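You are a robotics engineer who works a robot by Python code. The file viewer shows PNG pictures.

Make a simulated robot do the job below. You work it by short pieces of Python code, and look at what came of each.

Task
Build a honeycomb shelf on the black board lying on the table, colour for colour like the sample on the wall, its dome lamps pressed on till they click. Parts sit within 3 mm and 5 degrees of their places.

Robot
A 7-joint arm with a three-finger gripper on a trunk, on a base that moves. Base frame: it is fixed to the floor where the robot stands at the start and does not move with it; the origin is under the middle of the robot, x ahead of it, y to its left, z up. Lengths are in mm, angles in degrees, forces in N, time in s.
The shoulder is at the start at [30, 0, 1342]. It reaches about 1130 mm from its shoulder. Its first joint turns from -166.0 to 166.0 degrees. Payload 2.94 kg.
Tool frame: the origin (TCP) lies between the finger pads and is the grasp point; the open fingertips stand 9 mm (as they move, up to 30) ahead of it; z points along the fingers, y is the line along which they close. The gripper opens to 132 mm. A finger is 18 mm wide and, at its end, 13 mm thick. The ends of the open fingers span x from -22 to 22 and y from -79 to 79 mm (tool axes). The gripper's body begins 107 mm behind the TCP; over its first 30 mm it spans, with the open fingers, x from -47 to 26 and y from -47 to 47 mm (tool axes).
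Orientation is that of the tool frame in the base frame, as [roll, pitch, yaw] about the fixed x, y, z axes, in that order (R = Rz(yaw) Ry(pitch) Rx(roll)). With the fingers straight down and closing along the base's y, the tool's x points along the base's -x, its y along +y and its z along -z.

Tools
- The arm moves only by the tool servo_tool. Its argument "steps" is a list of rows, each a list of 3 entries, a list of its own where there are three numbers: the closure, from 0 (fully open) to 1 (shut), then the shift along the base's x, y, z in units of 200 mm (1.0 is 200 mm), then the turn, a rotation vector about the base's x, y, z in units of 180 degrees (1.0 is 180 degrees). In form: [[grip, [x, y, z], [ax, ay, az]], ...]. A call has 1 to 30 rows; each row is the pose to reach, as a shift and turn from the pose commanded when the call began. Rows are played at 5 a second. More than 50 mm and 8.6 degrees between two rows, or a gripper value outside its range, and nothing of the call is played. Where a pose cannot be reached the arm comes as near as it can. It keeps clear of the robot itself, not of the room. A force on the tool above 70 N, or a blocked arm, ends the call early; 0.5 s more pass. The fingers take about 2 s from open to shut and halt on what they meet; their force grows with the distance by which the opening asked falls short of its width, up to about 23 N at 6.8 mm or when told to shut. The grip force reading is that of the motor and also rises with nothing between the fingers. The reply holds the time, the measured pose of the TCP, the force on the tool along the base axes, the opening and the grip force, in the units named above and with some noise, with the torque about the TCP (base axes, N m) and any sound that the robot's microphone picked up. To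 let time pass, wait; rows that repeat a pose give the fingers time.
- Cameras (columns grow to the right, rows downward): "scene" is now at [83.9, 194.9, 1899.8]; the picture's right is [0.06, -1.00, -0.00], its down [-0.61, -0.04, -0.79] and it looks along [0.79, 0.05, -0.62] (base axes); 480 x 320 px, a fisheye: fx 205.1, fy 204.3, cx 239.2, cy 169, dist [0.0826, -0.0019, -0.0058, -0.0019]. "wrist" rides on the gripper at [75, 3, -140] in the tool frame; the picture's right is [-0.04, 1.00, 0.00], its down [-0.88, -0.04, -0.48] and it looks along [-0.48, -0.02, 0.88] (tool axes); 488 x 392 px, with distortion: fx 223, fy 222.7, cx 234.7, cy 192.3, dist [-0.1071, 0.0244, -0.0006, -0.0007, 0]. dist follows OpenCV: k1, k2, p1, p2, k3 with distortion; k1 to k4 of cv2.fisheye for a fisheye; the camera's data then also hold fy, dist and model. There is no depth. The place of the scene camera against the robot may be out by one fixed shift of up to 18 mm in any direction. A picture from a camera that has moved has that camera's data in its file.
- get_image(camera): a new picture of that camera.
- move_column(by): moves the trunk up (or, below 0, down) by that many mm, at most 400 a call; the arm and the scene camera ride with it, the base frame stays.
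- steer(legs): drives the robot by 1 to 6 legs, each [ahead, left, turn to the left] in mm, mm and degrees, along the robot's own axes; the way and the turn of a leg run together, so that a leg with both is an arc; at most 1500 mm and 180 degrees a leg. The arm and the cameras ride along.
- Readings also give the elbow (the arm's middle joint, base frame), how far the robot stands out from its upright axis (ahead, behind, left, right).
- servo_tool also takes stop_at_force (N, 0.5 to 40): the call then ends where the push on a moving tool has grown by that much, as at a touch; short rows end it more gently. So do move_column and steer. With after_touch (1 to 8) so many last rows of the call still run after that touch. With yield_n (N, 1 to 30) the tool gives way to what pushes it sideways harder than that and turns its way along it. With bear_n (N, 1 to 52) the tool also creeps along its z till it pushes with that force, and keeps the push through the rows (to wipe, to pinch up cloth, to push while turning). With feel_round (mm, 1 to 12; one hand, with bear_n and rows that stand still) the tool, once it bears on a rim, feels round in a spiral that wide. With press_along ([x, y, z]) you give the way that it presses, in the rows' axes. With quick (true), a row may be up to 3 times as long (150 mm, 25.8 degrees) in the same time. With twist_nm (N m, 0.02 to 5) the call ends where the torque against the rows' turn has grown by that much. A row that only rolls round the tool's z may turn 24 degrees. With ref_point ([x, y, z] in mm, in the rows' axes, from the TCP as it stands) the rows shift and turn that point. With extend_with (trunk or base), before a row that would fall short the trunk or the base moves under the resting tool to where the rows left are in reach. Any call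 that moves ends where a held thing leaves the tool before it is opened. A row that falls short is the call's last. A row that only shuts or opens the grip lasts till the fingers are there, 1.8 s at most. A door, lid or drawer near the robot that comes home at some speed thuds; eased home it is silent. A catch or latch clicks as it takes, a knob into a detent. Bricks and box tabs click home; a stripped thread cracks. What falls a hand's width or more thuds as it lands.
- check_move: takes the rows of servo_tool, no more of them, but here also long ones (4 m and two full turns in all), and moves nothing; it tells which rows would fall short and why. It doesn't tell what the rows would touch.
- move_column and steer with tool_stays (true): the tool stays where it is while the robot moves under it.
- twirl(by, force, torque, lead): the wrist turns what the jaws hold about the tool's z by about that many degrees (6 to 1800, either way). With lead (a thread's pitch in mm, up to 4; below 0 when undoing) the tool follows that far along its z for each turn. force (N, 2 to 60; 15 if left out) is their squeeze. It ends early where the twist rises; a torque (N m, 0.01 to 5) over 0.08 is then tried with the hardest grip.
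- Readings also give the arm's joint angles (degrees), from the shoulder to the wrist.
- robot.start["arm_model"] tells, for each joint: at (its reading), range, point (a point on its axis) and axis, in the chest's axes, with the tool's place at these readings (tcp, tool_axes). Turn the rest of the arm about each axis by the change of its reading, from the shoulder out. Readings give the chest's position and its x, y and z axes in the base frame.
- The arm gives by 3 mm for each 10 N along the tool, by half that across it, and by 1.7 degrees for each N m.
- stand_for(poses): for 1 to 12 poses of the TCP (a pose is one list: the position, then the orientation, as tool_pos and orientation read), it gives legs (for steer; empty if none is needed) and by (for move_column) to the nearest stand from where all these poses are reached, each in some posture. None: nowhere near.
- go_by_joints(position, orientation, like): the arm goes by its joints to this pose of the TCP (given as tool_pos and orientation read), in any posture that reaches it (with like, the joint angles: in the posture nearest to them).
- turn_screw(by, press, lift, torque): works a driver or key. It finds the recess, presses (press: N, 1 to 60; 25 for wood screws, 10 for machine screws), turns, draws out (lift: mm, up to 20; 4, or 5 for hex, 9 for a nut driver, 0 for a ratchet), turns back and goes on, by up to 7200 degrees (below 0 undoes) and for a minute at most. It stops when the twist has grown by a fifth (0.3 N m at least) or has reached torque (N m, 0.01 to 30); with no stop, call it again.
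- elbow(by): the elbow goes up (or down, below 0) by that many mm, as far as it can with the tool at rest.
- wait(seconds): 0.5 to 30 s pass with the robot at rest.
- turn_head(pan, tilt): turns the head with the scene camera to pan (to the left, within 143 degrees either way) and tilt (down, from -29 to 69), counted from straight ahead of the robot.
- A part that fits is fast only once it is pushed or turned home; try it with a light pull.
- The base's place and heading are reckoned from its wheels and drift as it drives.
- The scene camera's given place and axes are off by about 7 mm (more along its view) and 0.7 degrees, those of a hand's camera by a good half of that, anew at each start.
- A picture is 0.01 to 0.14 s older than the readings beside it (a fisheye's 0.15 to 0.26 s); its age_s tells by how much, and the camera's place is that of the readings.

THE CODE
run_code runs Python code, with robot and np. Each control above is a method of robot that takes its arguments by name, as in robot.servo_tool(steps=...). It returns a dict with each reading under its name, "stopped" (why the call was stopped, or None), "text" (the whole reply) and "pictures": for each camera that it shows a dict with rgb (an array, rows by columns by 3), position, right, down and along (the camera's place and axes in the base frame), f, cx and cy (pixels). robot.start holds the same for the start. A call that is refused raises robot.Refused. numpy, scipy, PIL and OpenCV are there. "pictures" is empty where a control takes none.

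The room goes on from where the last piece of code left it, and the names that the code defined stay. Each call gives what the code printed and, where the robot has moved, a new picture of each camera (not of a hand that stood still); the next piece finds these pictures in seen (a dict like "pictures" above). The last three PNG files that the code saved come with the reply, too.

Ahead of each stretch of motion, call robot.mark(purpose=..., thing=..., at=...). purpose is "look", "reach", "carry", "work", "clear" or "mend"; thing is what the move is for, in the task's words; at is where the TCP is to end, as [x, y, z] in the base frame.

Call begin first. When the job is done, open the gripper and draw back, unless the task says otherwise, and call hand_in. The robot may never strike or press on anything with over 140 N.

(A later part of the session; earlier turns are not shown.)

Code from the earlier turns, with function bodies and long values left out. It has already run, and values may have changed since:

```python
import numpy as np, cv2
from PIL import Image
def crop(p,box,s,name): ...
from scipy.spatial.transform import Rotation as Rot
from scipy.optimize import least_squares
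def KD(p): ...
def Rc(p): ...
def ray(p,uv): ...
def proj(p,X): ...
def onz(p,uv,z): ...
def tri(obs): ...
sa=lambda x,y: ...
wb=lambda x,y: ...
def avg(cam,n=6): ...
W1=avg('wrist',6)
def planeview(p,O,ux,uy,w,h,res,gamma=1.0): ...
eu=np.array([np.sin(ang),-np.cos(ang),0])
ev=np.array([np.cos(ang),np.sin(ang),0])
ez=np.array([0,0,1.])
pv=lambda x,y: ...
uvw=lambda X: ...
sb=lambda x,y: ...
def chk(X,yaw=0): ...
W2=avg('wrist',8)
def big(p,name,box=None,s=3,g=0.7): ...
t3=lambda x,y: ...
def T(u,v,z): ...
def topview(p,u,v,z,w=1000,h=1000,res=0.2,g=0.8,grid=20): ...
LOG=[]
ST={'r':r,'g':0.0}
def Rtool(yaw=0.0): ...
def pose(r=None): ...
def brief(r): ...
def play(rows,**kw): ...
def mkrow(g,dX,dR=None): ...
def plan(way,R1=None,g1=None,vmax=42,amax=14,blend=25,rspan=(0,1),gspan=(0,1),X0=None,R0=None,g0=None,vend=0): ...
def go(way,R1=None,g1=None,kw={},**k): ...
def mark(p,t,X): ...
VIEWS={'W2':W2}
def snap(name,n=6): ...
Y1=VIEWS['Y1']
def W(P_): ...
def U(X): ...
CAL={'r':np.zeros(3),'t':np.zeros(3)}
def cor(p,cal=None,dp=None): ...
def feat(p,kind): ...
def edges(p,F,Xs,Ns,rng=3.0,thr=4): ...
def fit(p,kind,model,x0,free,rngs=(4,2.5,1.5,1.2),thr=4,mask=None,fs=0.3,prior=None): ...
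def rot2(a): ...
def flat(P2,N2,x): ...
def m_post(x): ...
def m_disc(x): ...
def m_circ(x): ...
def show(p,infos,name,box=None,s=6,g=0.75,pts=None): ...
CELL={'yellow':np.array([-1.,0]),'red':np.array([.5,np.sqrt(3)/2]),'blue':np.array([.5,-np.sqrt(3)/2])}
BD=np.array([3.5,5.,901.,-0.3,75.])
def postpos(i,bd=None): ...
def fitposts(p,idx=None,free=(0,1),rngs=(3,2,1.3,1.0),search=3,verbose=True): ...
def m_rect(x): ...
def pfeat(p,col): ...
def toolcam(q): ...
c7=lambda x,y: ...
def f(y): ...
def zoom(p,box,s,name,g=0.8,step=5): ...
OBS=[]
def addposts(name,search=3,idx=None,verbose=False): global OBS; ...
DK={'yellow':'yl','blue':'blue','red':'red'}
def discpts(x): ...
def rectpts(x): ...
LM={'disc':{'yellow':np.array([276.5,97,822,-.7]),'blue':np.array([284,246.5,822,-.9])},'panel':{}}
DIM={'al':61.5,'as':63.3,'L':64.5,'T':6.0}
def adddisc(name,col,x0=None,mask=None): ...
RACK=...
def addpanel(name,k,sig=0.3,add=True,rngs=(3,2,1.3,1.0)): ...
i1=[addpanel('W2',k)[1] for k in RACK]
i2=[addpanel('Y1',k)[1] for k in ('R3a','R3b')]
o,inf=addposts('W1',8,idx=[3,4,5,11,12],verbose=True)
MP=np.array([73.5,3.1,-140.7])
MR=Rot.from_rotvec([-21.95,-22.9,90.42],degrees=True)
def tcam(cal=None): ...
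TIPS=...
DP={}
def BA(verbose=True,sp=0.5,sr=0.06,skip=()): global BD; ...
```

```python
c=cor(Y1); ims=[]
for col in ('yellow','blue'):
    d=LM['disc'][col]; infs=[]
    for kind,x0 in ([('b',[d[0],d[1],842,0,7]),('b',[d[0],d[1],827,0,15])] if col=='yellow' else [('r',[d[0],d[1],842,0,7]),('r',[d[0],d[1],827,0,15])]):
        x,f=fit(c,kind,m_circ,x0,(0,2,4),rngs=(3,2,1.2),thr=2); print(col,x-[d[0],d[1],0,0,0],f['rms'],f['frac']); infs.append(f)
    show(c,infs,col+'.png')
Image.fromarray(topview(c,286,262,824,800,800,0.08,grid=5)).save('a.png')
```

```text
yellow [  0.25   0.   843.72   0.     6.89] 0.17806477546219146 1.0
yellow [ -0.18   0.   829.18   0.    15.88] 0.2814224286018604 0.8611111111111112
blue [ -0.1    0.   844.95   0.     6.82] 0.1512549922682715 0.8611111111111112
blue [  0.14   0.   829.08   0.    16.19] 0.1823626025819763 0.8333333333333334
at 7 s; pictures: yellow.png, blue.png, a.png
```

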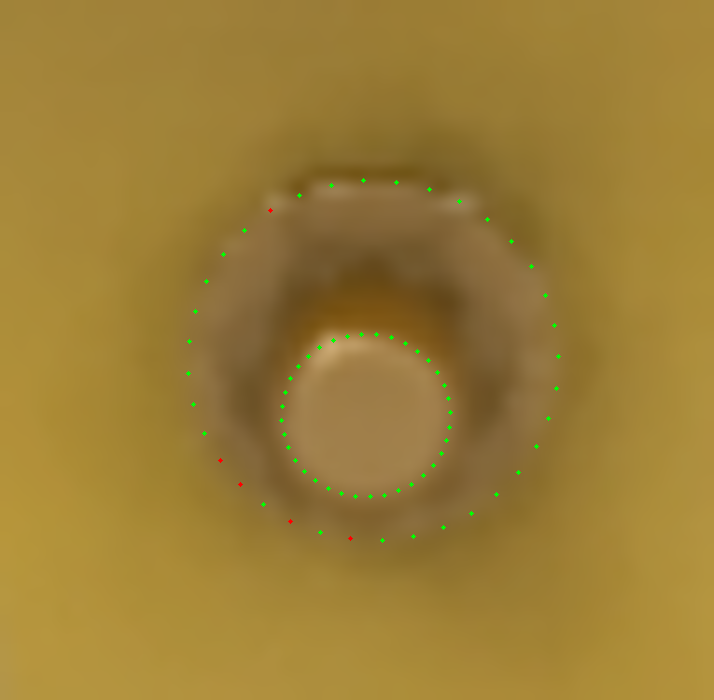

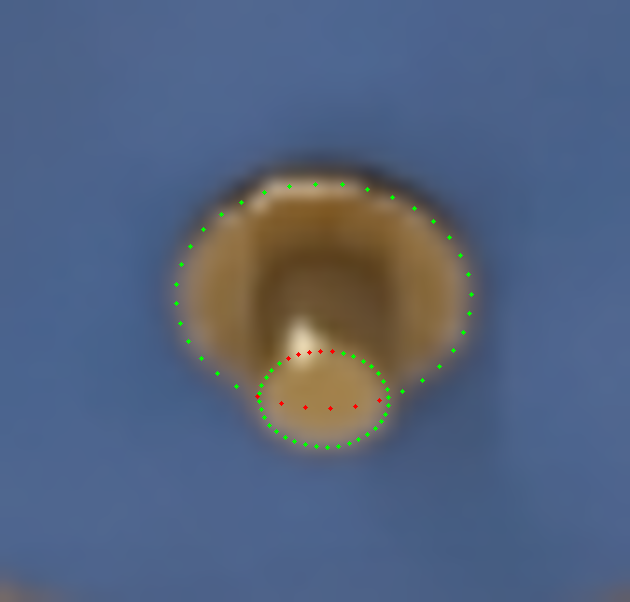

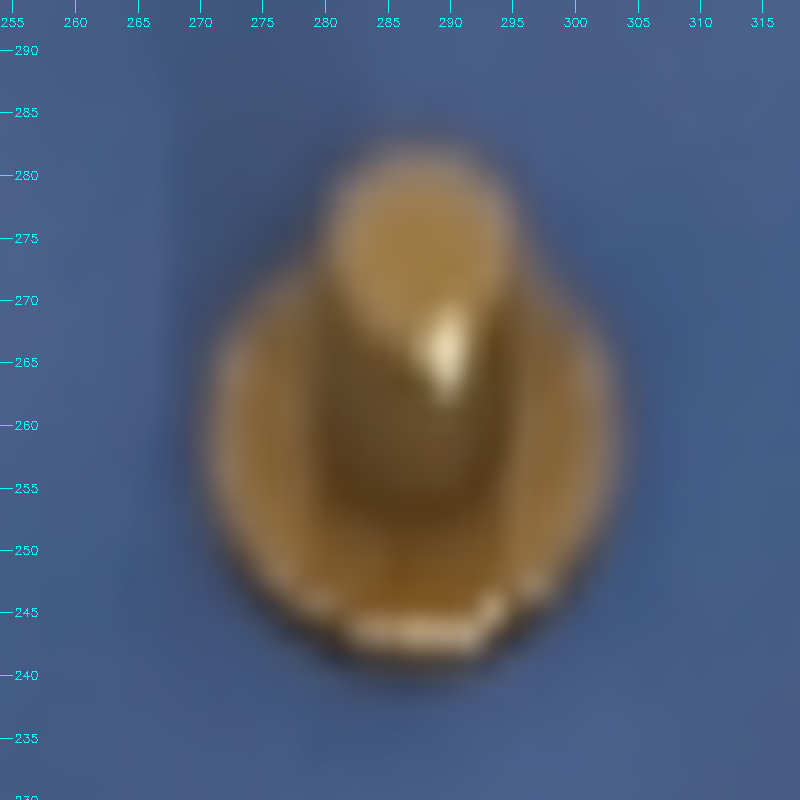

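```python
def ctool(q):  # tool pose from a wrist picture's camera data
    R=Rc(q)@MR.as_matrix().T; return q['position']-R@MP, Rot.from_matrix(R)
def here():
    q=robot.get_image(camera='wrist')['pictures']['wrist']; return ctool(q)
def gw(w): return 1-w/131.5
def rotrep(R):
    e=(R*Rtool().inv()).as_rotvec(degrees=True); return np.array([e@eu,e@ev,e[2]])
def goc(way,yaw=None,w=None,kw={},R1=None,**k):
    X0,R0=here()
    if R1 is None: R1=R0 if yaw is None else Rtool(yaw)
    r=go([W(p) for p in way],R1,None if w is None else gw(w),kw=kw,X0=X0,R0=R0,**k)
    X,R=here(); print('   cam-tool',U(X),rotrep(R)); return r
X,R=here(); print(U(X),rotrep(R))
d=LM['disc']['yellow']
mark('reach','yellow back disc',W([d[0],d[1],861]))
goc([[d[0],d[1],900],[d[0],d[1],867]],-0.56,30,vmax=25,amax=10,gspan=(0,.7))
q=snap('Y2'); big(q,'a.png')
```

```text
[274.96  96.27 947.63] [ 0.1 -0.  -0.1]
t 8.3 uvz [278.21 101.97 865.6 ] rot(u,v,z) [-0.1  0.2 -0.3] F [-0.24 -0.14  0.4 ] M [ 0.01 -0.01  0.  ] w 29.8 ff 0.0 stop None ["joints allow a turn about the tool's z of: [190.0, -140.0]"]
   cam-tool [279.05 100.41 866.85] [-0.19  0.09 -0.33]
Y2 cam in tool [  74.83    2.57 -142.06] [-21.79 -22.92  90.44]
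at 8 s; pictures: scene, wrist, a.png
```

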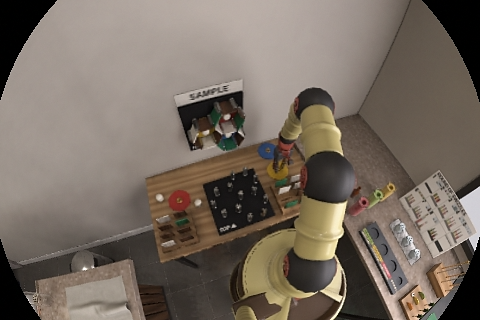

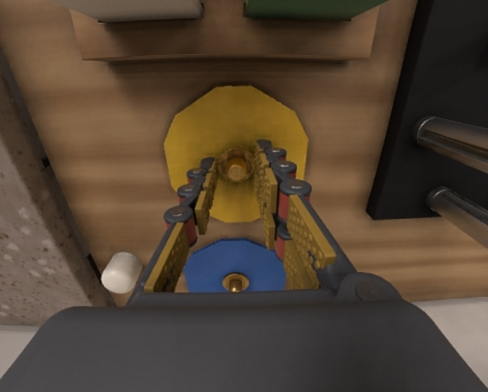

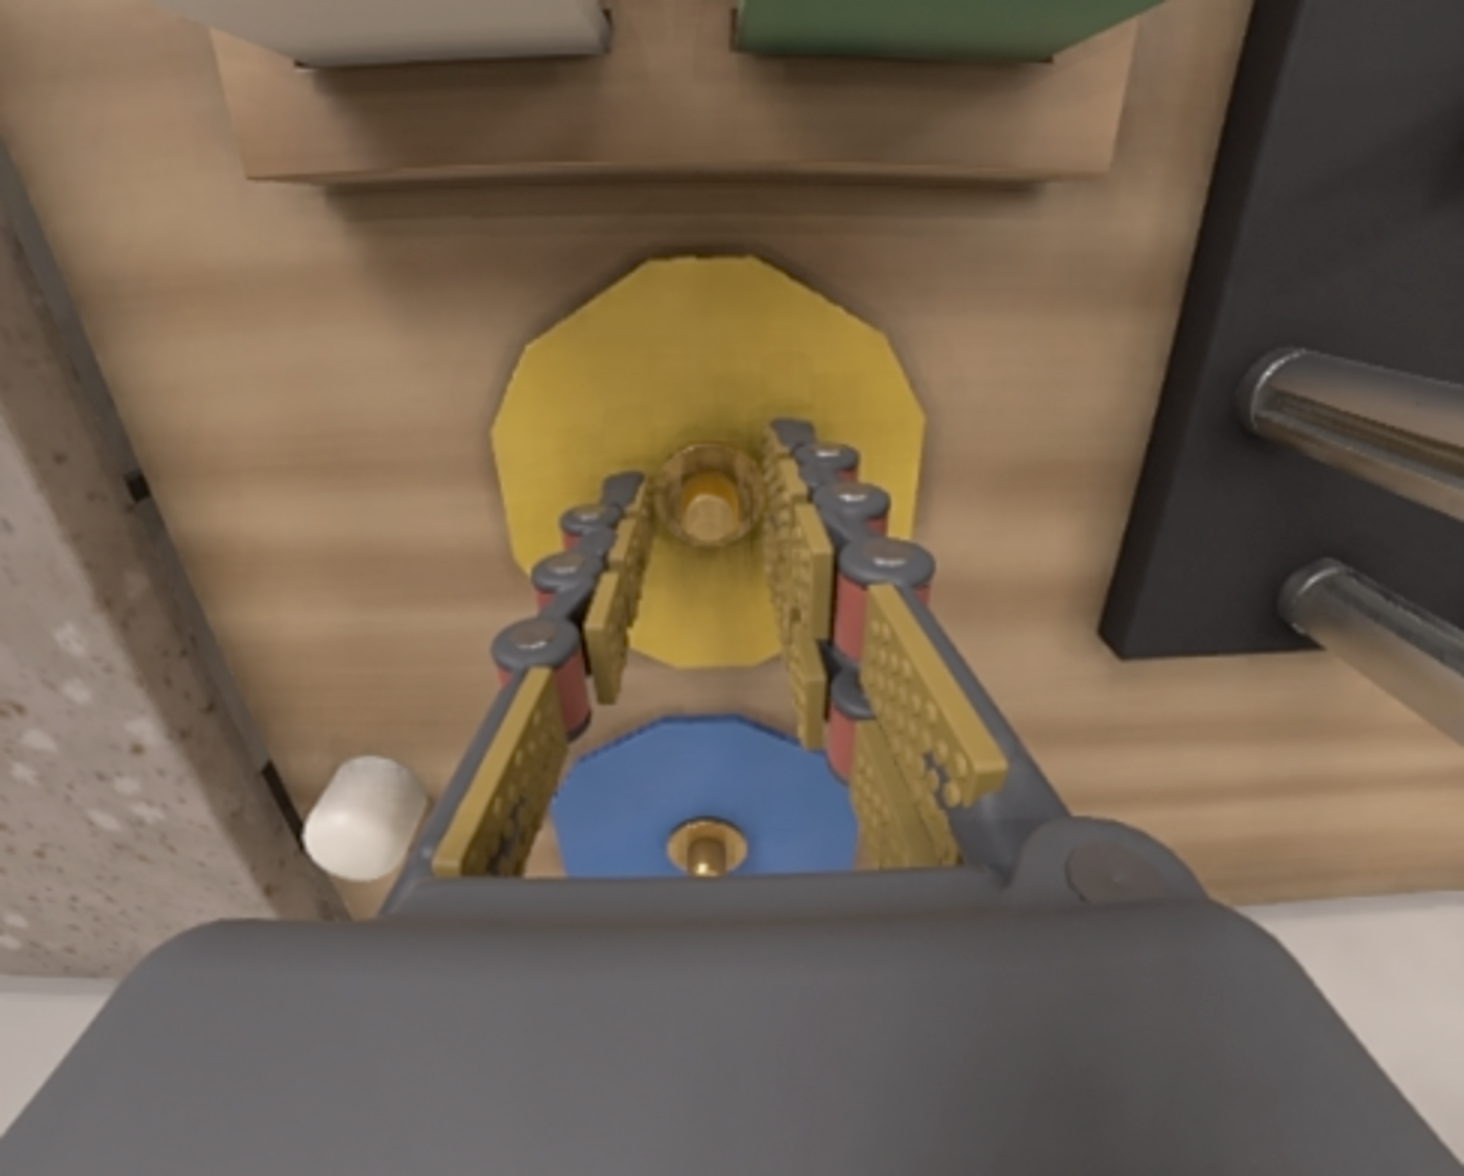

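```python
x,f=adddisc('Y2','yellow'); show(cor(VIEWS['Y2']),[f],'a.png')
def fromtool(q,tp=None,R=None):
    tp=q['tp'] if tp is None else tp; R=(q['R'] if R is None else R).as_matrix(); c=dict(q)
    c['position']=tp+R@MP; c['right'],c['down'],c['along']=(R@MR.as_matrix()).T; return c
for n in ('W2','Y1','Y2'):
    for nm,p in (('cam',cor(VIEWS[n])),('tool',cor(fromtool(VIEWS[n])))):
        x,f=fit(p,'yl',m_disc,np.r_[LM['disc']['yellow'],DIM['al'],DIM['al']+1.85],(0,1,2,3)); print(n,nm,x[:4],f['rms'],f['frac'])
for k in range(4):
    g=robot.get_image(camera='wrist')['pictures']['wrist']; print(g['position'],g['along'],g['age_s'])
print(seen['wrist']['position'],ST['r']['pictures'].keys(),[p['position'] for p in ST['r']['pictures'].values()])
print(ST['r']['text'])
```

```text
Y2 yellow [278.89 102.31 824.09  -1.01  62.09  64.01] rms 0.13 frac 0.77
W2 cam [278.3  102.82 824.08  -0.61] 0.11291424739307795 1.0
W2 tool [278.06 103.48 823.63  -0.69] 0.11437169602669589 1.0
Y1 cam [278.55 102.88 823.43  -0.84] 0.12469549498810081 0.7916666666666666
Y1 tool [277.96 102.75 823.91  -0.84] 0.12469455274031062 0.7916666666666666
Y2 cam [278.89 102.14 824.52  -1.01] 0.13441398569288826 0.7708333333333334
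Y2 tool [277.95 103.77 823.32  -0.98] 0.13510544387904283 0.7708333333333334
[ 715.2 -203.1 1007.8] [ 0.46  0.09 -0.88] 0.027
[ 715.2 -203.1 1007.8] [ 0.46  0.09 -0.88] 0.027
[ 715.2 -203.1 1007.8] [ 0.46  0.09 -0.88] 0.027
[ 715.2 -203.1 1007.8] [ 0.46  0.09 -0.88] 0.027
[ 715.2 -203.1 1007.8] dict_keys([]) []
time: 8.3
tool_pos: [788.1, -187.2, 865.6]
orientation: [179.8, -0.1, -166.1]
ft_force: [-0.2, 0.2, 0.4]
torque: [-0.01, -0.01, 0.0]
gripper_width: 29.8
finger_force: 0.0
joint angles: [25.8, 45.5, 34.6, 75.4, 0.4, 24.4, -26.3]
elbow: [578.9, -145.0, 1498.1]
joints allow a turn about the tool's z of: [190.0, -140.0]
trunk travel left (down, up): [-406.0, 134.0]
robot x, y, heading: [173.1, -69.9, 13.8]
stands out: [637.0, 296.0, 271.0, 320.0]
chest position: [178.6, -70.5, 1340.6]
chest axes: [[0.9714, 0.2373, -0.0054], [-0.2373, 0.9714, 0.0014], [0.0055, -0.0001, 1.0]]
head pan, tilt: [-20.0, 58.0]
at 8 s; pictures: a.png
```

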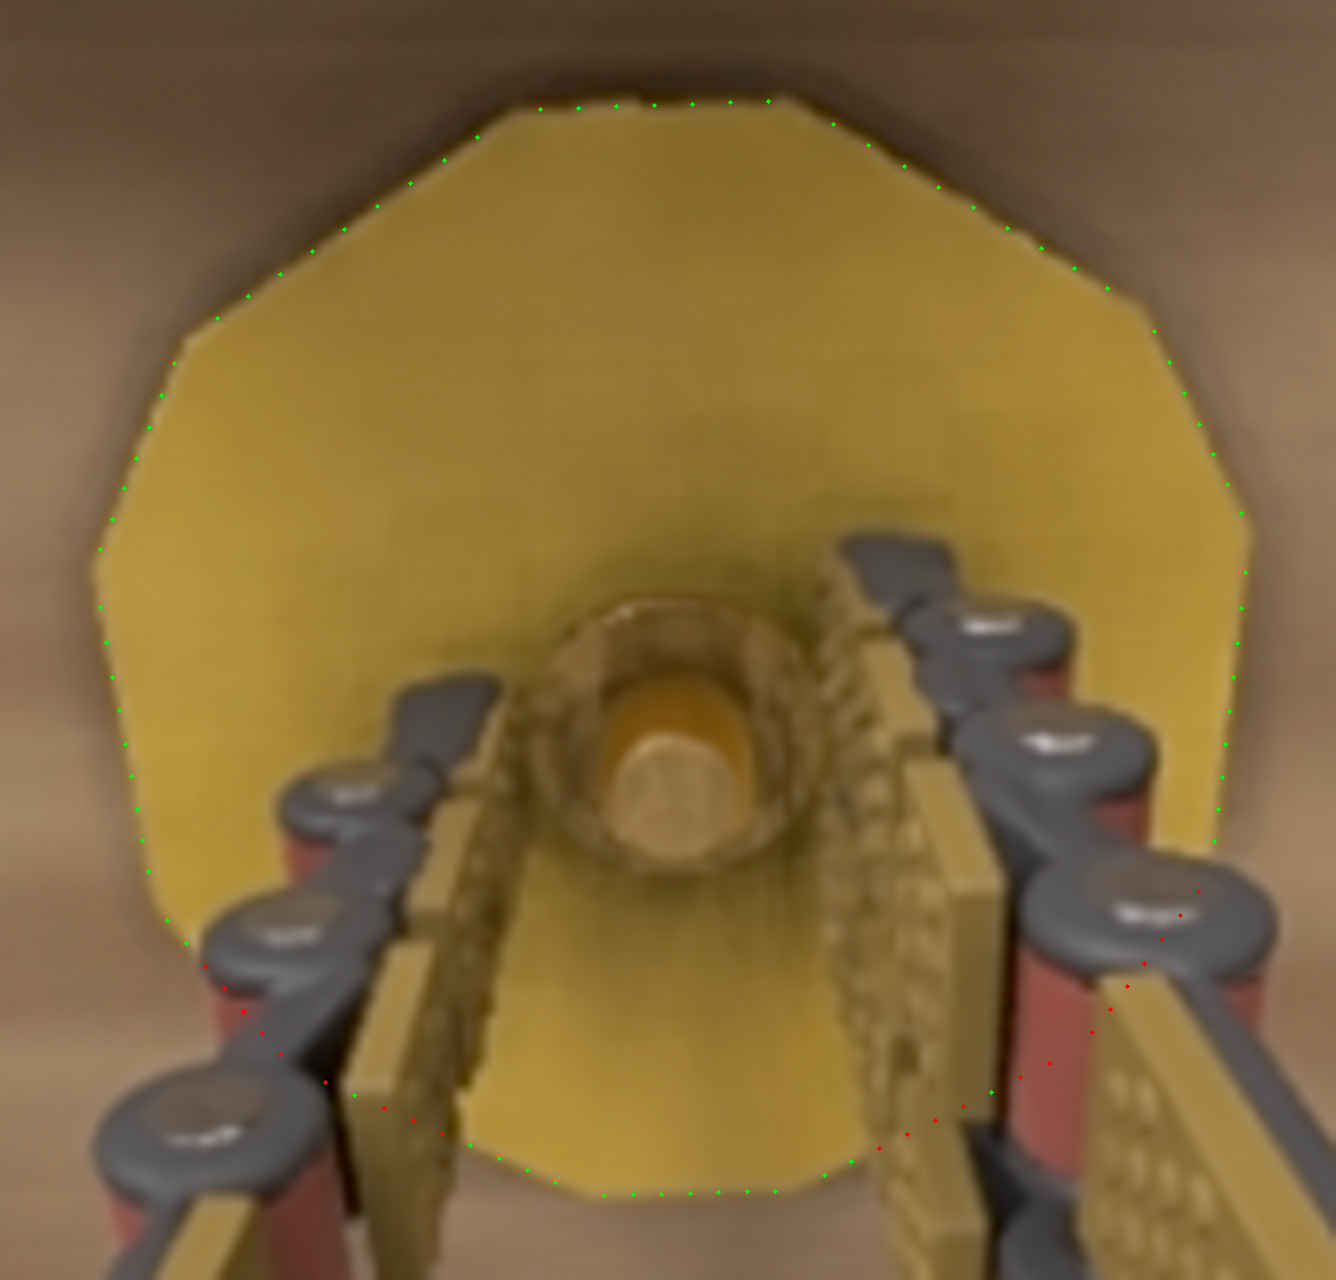

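```python
def Wd(d): d=np.array(d,float); return d[0]*eu+d[1]*ev+d[2]*ez
def here():
    X,R=ctool(robot.get_image(camera='wrist')['pictures']['wrist']); X2,R2=pose()
    return 0.4*X+0.6*X2, Rot.concatenate([R,R2]).mean()
def cellpos(c): return rot2(BD[3])@CELL[c]*BD[4]+BD[:2]
d=Wd([-0.2,1.7,-5.5])
play([mkrow(gw(24),d*.6),mkrow(gw(21),d),mkrow(1,d)])
q=snap('Y3',3); big(q,'a.png',(150,70,330,240),6)
```

```text
t 9.7 uvz [278.19 102.28 860.1 ] rot(u,v,z) [ 0.1  0.1 -0.6] F [-0.78 -0.63  2.1 ] M [-0.05 -0.02 -0.02] w 14.9 ff 23.0 stop None ["joints allow a turn about the tool's z of: [190.0, -140.0]"]
Y3 cam in tool [  73.5     2.04 -141.23] [-21.97 -22.73  90.4 ]
at 10 s; pictures: scene, wrist, a.png
```

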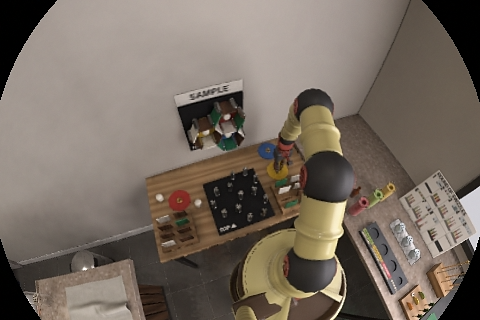

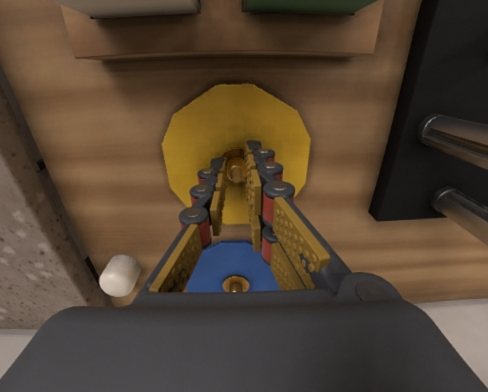

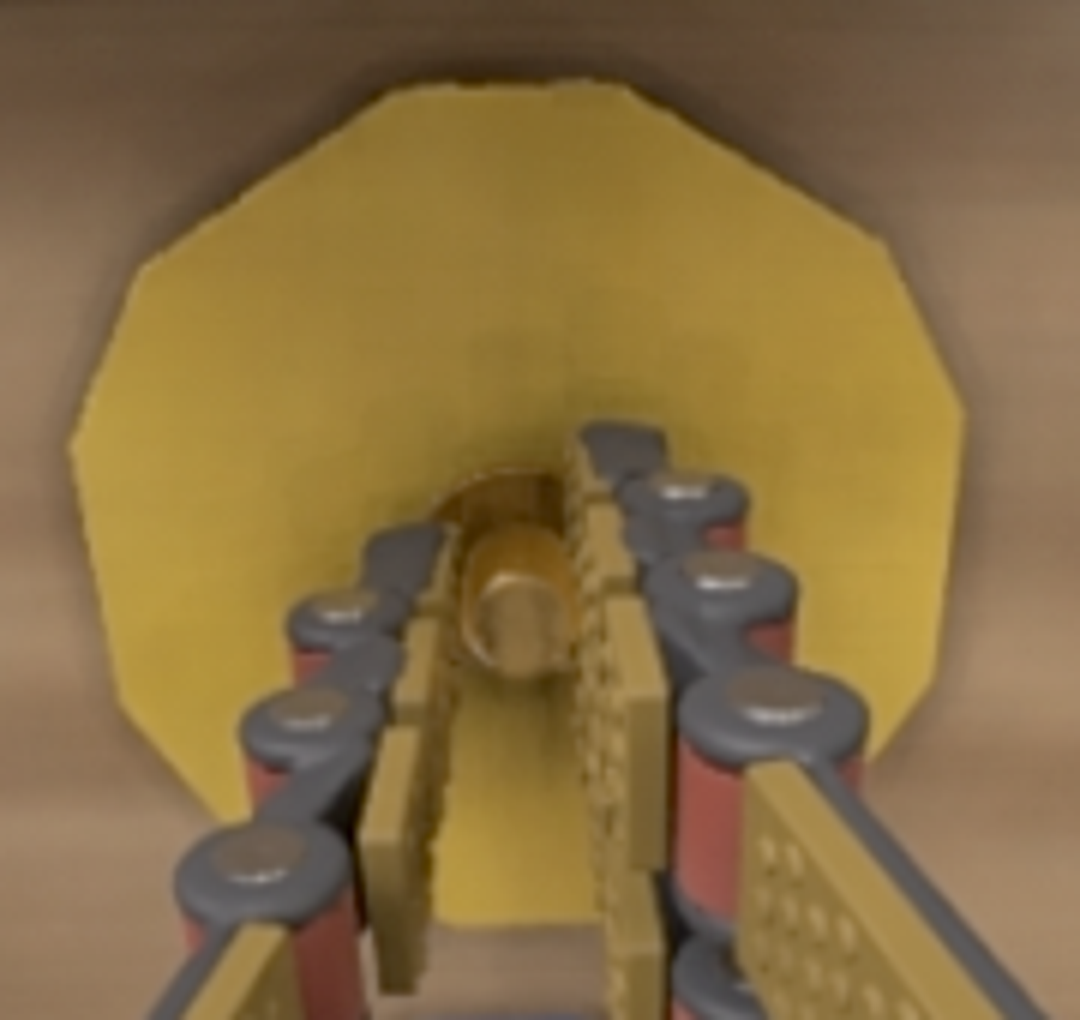

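```python
X,R=here(); u0=U(X); c=cellpos('yellow')
mark('carry','yellow back disc',W([*c,875]))
goc([[u0[0],u0[1],985],[c[0],c[1],985],[c[0],c[1],953]],-0.4,blend=30)
q=snap('Y4'); big(q,'a.png')
```

```text
t 13.8 uvz [-66.44  14.23 953.2 ] rot(u,v,z) [-0.2 -0.1 -0.5] F [-0.63 -0.05 -1.3 ] M [ 0.01 -0.02  0.02] w 14.9 ff 22.6 stop None ["joints allow a turn about the tool's z of: [160.0, -180.0]"]
   cam-tool [-67.26  13.79 953.04] [-0.26 -0.14 -0.53]
Y4 cam in tool [  74.35    5.41 -140.45] [-21.79 -22.89  90.47]
at 14 s; pictures: scene, wrist, a.png
```

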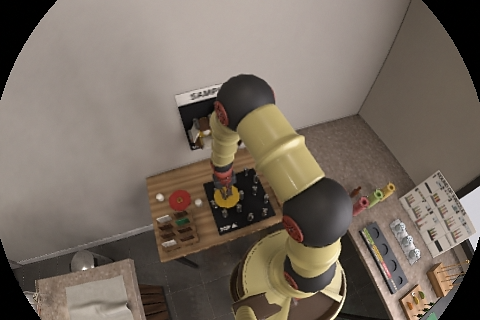

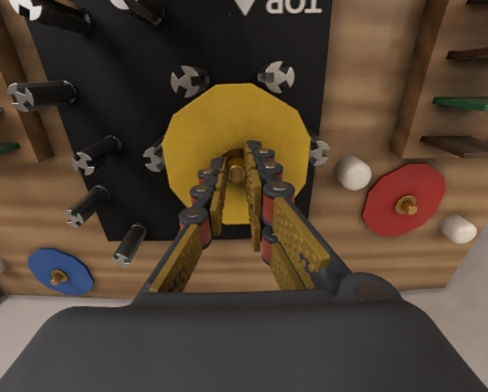

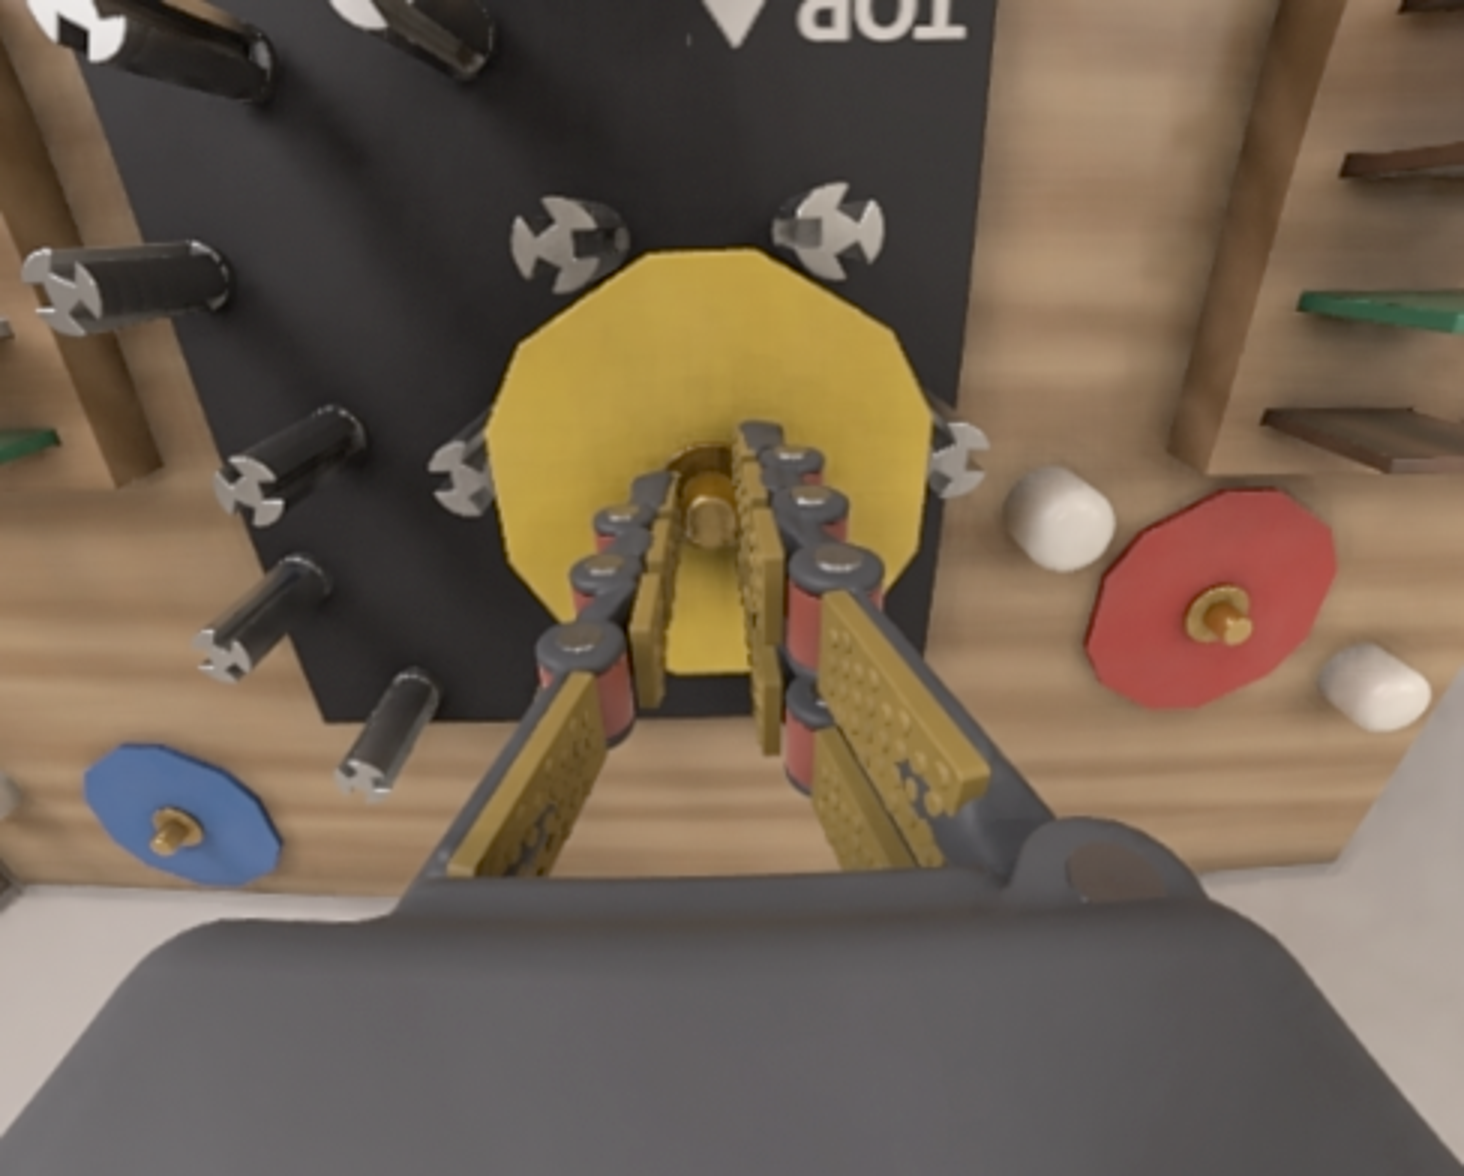

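```python
def blendview(q,w=0.75):
    if 'orig' not in q: q['orig']={k:q[k] for k in ('position','right','down','along')}
    o=dict(q); o.update(q['orig']); X,R=ctool(o)
    Xb=w*q['tp']+(1-w)*X; Rb=Rot.concatenate([R,q['R']]).mean(); c=fromtool(q,Xb,Rb)
    for k in ('position','right','down','along'): q[k]=c[k]
    q['X']=Xb; q['Rb']=Rb; return q
for n in VIEWS: blendview(VIEWS[n])
_snap=snap
def snap(name,n=5):
    q=avg('wrist',n); q['tp'],q['R']=pose(); q['w']=ST['r']['gripper_width']; q.pop('raw'); VIEWS[name]=q; return blendview(q)
def here():
    X,R=ctool(robot.get_image(camera='wrist')['pictures']['wrist']); X2,R2=pose()
    return 0.25*X+0.75*X2, Rot.concatenate([R,R2]).mean()
o,inf=addposts('Y4',4.5,verbose=True)
LM['disc']['red']=np.array([-305,112,824,-1.])
c=cor(VIEWS['Y4']); print(U(onz(c,[t3(1220,612)],829)))
LM['disc']['red'][:2]=U(onz(c,[t3(1220,614)],829))[0,:2]
x,f1=adddisc('Y4','red'); x,f2=adddisc('Y4','blue'); show(c,inf+[f1,f2],'a.png',(0,0,488,310),3)
BA()
```

```text
0 [1.11 0.36]  rms 0.22 frac 0.80 sc 26
1 [5.73 3.99]  rms 0.33 frac 0.24 sc 4
2 [ 3.45 -4.75]  rms 0.27 frac 0.20 sc 3
3 [0.96 0.36]  rms 0.18 frac 0.84 sc 25
4 [1.08 0.34]  rms 0.22 frac 1.00 sc 30
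5 [1.11 0.43]  rms 0.14 frac 1.00 sc 30
6 [ 0.48 -0.06]  rms 0.21 frac 0.87 sc 22
7 [ 0.86 -0.1 ]  rms 0.26 frac 0.87 sc 19
8 [-0.96 -3.24]  rms 0.30 frac 0.16 sc 3
9 [0.55 0.17]  rms 0.19 frac 1.00 sc 28
10 [0.28 0.36]  rms 0.19 frac 0.96 sc 28
[[-316.53  121.89  829.  ]]
Y4 red [-314.87  122.44  824.     -0.38   63.41   64.45] rms 0.32 frac 0.89
Y4 blue [285.06 254.03 824.09  -0.91  62.04  63.68] rms 0.21 frac 1.00
cal r [-0.41 -0.41 -0.2 ] [0.07 0.07 0.08] t [ 0.62  3.64 -0.9 ] [0.29 0.65 1.45]
board [  8.39  10.76 902.51  -0.52  74.73] [0.45 0.61 1.61 0.09 0.12]
zd,al,zp,L,tips [824.28  62.09 907.06  63.58   9.2   29.49   0.4 ] [1.7  0.17 1.94 0.39 1.26 1.48 0.34]
{'yellow': array([278.61, 103.12, 824.28,  -0.83]), 'blue': array([286.63, 255.15, 824.28,  -0.79]), 'red': array([-312.28,  120.56,  824.28,   -0.32])}
W1 16 rms 0.10 [-0.56 -1.33 -0.04  0.04  0.03 -0.23]
W2 30 rms 0.11 [ 0.09  0.39 -0.07  0.04  0.01 -0.01]
Y1 19 rms 0.19 [ 0.2  -0.2  -0.11  0.02 -0.04  0.02]
Y2 6 rms 0.09 [-0.26 -0.36  0.9  -0.02  0.    0.02]
Y4 20 rms 0.18 [-0.04  0.19 -0.62 -0.08  0.01 -0.01]
tip0 6 rms 0.22 
tip1 6 rms 0.38
at 14 s; pictures: a.png
```

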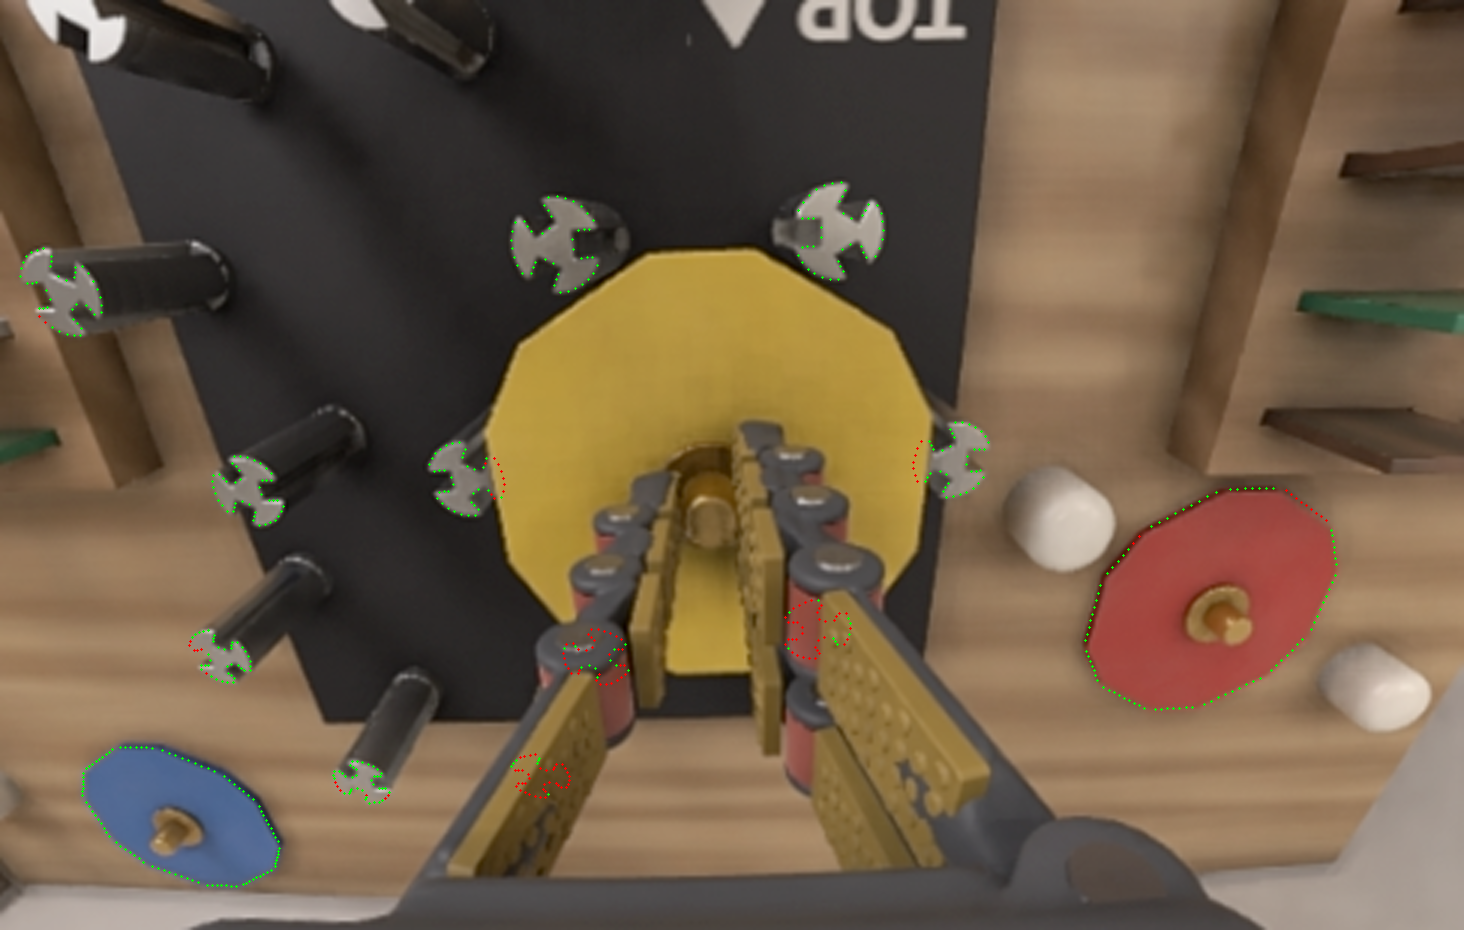

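```python
def tilt(Xs,Ns,x,a,b):
    c=W(x[:3]); Rm=Rot.from_rotvec(a*eu+b*ev,degrees=True).as_matrix()
    return (Xs-c)@Rm.T+c,{k:v@Rm.T for k,v in Ns.items()}
def m_disct(x): return tilt(*m_disc(x),x,x[6],x[7])
def locate(name,search=3,idx=None,verbose=False,sp=1.0,sr=0.08):
    "camera of a view, adjusted to the posts seen in it"
    o,inf=addposts(name,search,idx,verbose); oo=[a for a in OBS if a[0]==name and a[1]=='post']
    X=W(np.array([postpos(a[2]) for a in oo])); uv=np.array([a[4] for a in oo]); sg=np.array([a[5] for a in oo])
    f=lambda d:np.r_[((proj(cor(VIEWS[name],None,d),X)-uv)/sg[:,None]).ravel(),d/[sp,sp,sp,sr,sr,sr]]
    s=least_squares(f,np.zeros(6),loss='soft_l1',f_scale=2); DP[name]=s.x; c=cor(VIEWS[name],None,s.x)
    print(name,'posts',[a[2] for a in oo],'dp',np.array([s.x[:3]@eu,s.x[:3]@ev,s.x[2]]),s.x[3:],'rms %.2f'%np.sqrt(((proj(c,X)-uv)**2).mean()))
    return c,[v[1] for v in o.values()]
def helddisc(name,col,png='a.png'):
    c,inf=locate(name); t=U(VIEWS[name]['X']+DP[name][:3]); cp=cellpos(col)
    x0=np.r_[t[0],t[1],t[2]-36.3,BD[3],DIM['al'],DIM['al']+1.88,0,0]
    x,f=fit(c,DK[col],m_disct,x0,(0,1,2,3)); print('flat  off',x[:2]-cp,'z',x[2]-BD[2],'ang',x[3]-BD[3],'in tool',x[:3]-t,'rms %.2f %.2f'%(f['rms'],f['frac']))
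    x2,f=fit(c,DK[col],m_disct,x,(0,1,2,3,6,7),rngs=(1.5,1.2)); print('tilt  off',x2[:2]-cp,'z',x2[2]-BD[2],'ang',x2[3]-BD[3],'tilt',x2[6:],'rms %.2f %.2f'%(f['rms'],f['frac']))
    show(c,inf+[f],png,(130,45,350,240),6); return x,x2
x,x2=helddisc('Y4','yellow')
```

```text
Y4 posts [0, 3, 4, 5, 6, 7, 9, 10] dp [-0.   -0.02 -0.42] [-0.02  0.01 -0.02] rms 0.08
flat  off [-0.74  2.35] z 13.514137297256298 ang -0.3041202153557506 in tool [ -0.13  -0.14 -36.66] rms 0.13 0.81
tilt  off [-0.85  2.36] z 13.506695735041944 ang -0.3198862056008668 tilt [-0.03 -0.4 ] rms 0.11 0.81
at 14 s; pictures: a.png
```

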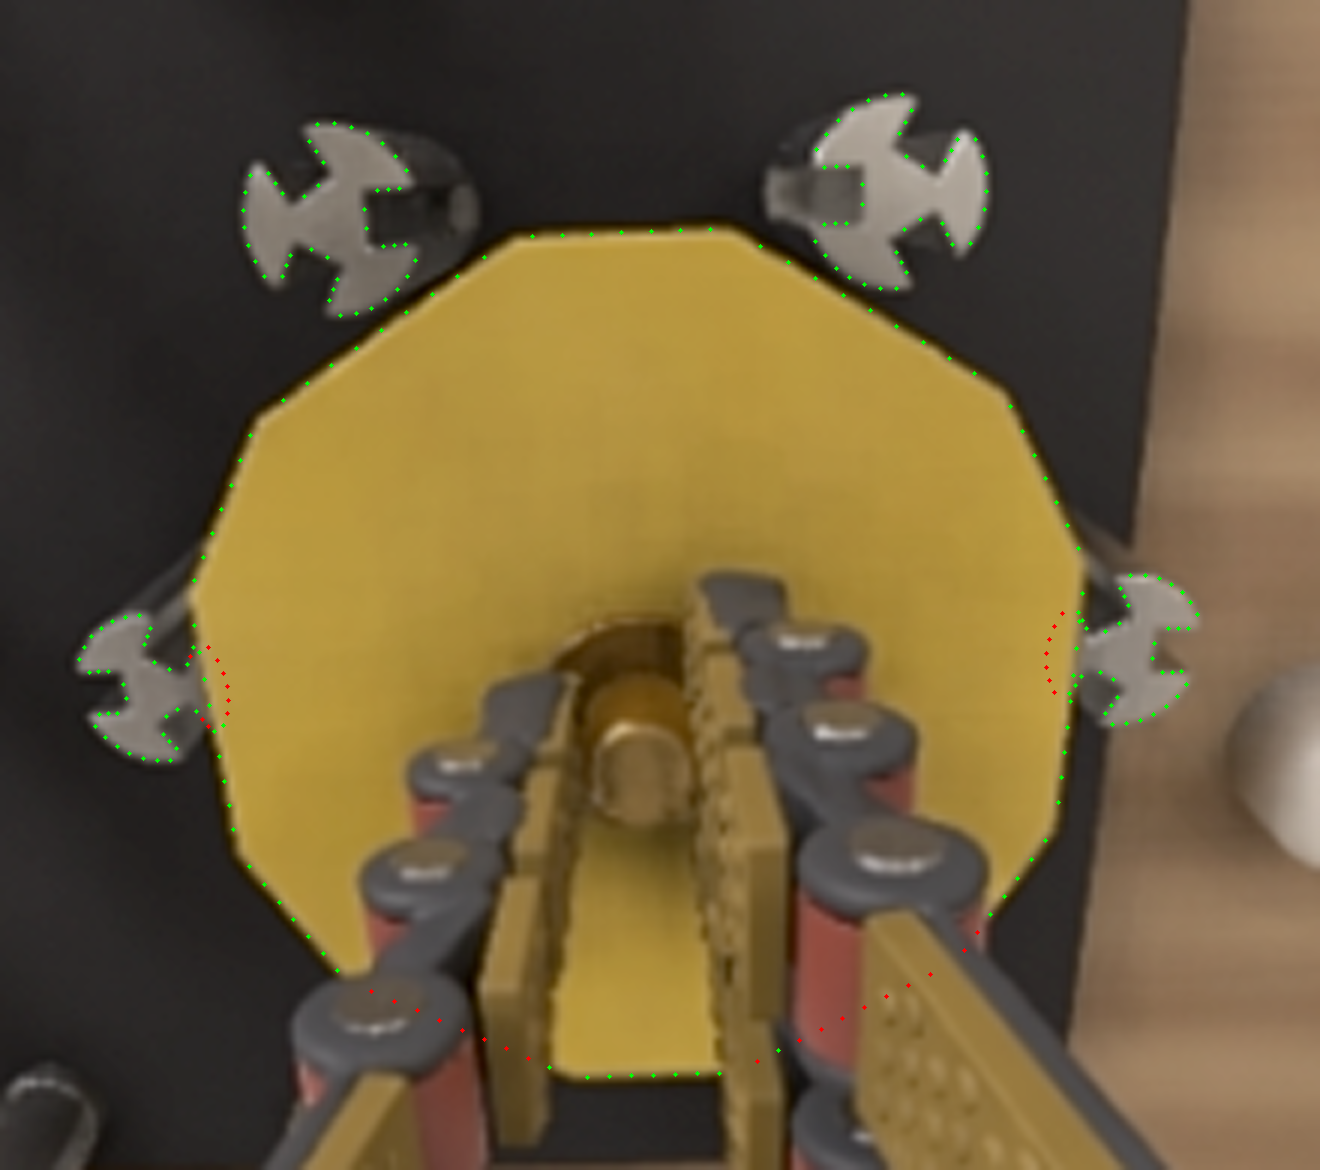

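```python
def rel(d,yaw=0,n=2,g=None,tl=(0,0),**kw):
    g=ST['g'] if g is None else g; rv=np.radians(tl[0]*eu+tl[1]*ev+yaw*ez)
    return play([mkrow(g,Wd(d)*(k+1)/n,Rot.from_rotvec(rv*(k+1)/n)) for k in range(n)],**kw)
rel([0.8,-2.35,-6],0.3)
snap('Y5'); x,x2=helddisc('Y5','yellow')
```

```text
t 14.6 uvz [-66.38   9.16 945.5 ] rot(u,v,z) [-0.3 -0.3 -0.1] F [-0.53 -0.07 -0.5 ] M [0.02 0.03 0.01] w 14.9 ff 22.5 stop None ["joints allow a turn about the tool's z of: [160.0, -180.0]"]
Y5 posts [0, 3, 4, 5, 6, 7, 9, 10] dp [1.21 0.43 0.68] [-0.    0.03  0.03] rms 0.07
flat  off [ 1.12 -1.9 ] z 7.141813440496662 ang 0.24059113514887293 in tool [ -0.12  -0.15 -36.77] rms 0.20 0.82
tilt  off [ 0.93 -1.87] z 7.160481487014977 ang 0.1424241723381388 tilt [-0.12 -0.58] rms 0.17 0.82
at 15 s; pictures: scene, wrist, a.png
```

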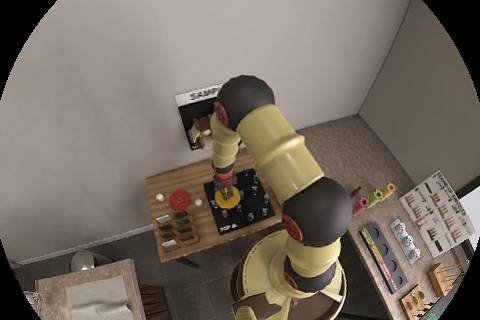

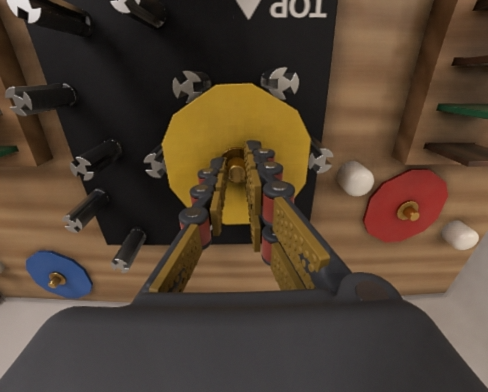

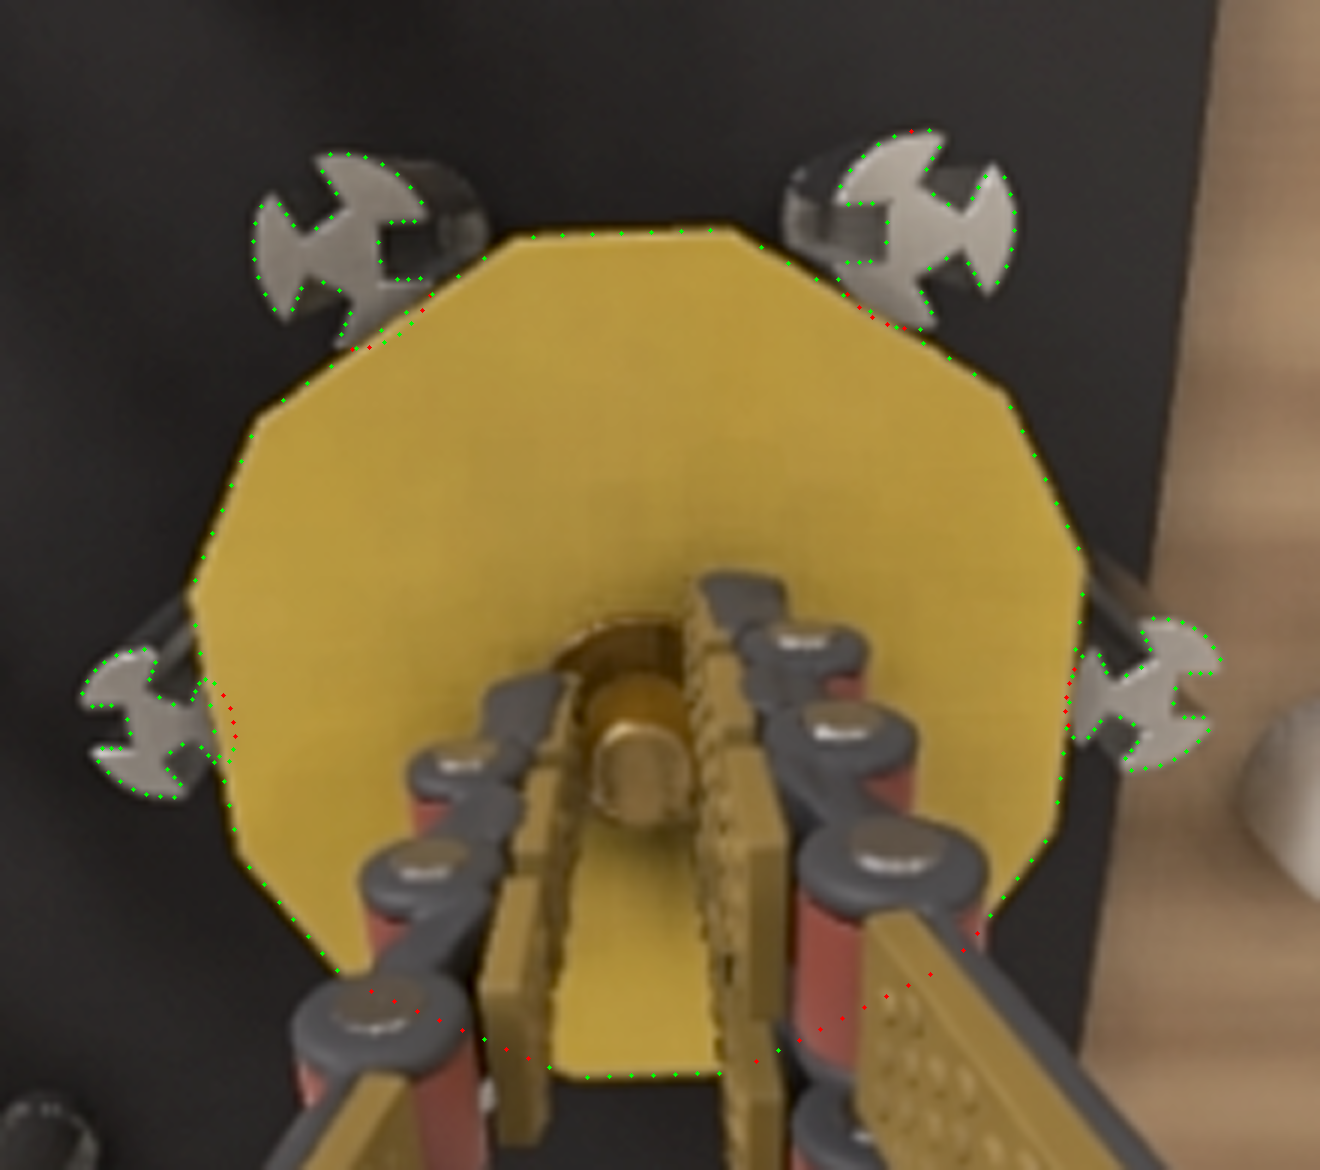

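```python
snap('Y5b'); x,x2=helddisc('Y5b','yellow')
r=robot.wait(seconds=0.5); ST['r']=r; brief(r)
snap('Y6'); x,x2=helddisc('Y6','yellow')
for l in LOG[-3:]+[r]: print(l['joint angles'],l['chest position'],l['chest axes'][2],l['elbow'])
```

```text
Y5b posts [0, 3, 4, 5, 6, 7, 9, 10] dp [1.21 0.43 0.69] [-0.    0.03  0.04] rms 0.08
flat  off [ 1.12 -1.91] z 7.123790026546317 ang 0.22320251433484917 in tool [ -0.12  -0.16 -36.79] rms 0.18 0.81
tilt  off [ 0.92 -1.87] z 7.160902752106267 ang 0.1224720334423764 tilt [-0.15 -0.61] rms 0.15 0.81
t 15.1 uvz [-66.5   9.5 945.4] rot(u,v,z) [-0.3 -0.3 -0.1] F [ 0.07 -1.36 -0.7 ] M [0.   0.   0.02] w 14.9 ff 23.5 stop None ['mean force: [0.13, 0.02, -0.38]']
Y6 posts [0, 3, 4, 5, 6, 7, 9, 10] dp [1.22 0.56 0.65] [-0.01  0.03  0.  ] rms 0.08
flat  off [ 1.08 -1.49] z 7.022199746427873 ang 0.21163413648407647 in tool [ -0.06  -0.18 -36.77] rms 0.19 0.82
tilt  off [ 0.9  -1.46] z 7.025877252225655 ang 0.12738256416257265 tilt [-0.08 -0.58] rms 0.16 0.82
[25.7, 46.2, 34.6, 74.9, 0.6, 24.0, -26.2] [178.4, -70.5, 1340.6] [0.0054, -0.0001, 1.0] [578.0, -144.3, 1491.6]
[-10.8, 21.6, 42.8, 99.7, -0.5, 15.9, 11.3] [176.0, -67.7, 1341.1] [0.0041, 0.0027, 1.0] [475.2, 62.1, 1608.1]
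[-10.7, 21.9, 43.3, 99.8, -0.7, 15.1, 10.9] [175.8, -67.7, 1341.1] [0.004, 0.0027, 1.0] [477.5, 62.6, 1606.3]
[-10.7, 21.9, 43.3, 99.8, -0.7, 15.1, 11.0] [175.9, -67.7, 1341.1] [0.004, 0.0027, 1.0] [477.5, 62.6, 1606.3]
at 15 s; pictures: scene, wrist, a.png
```

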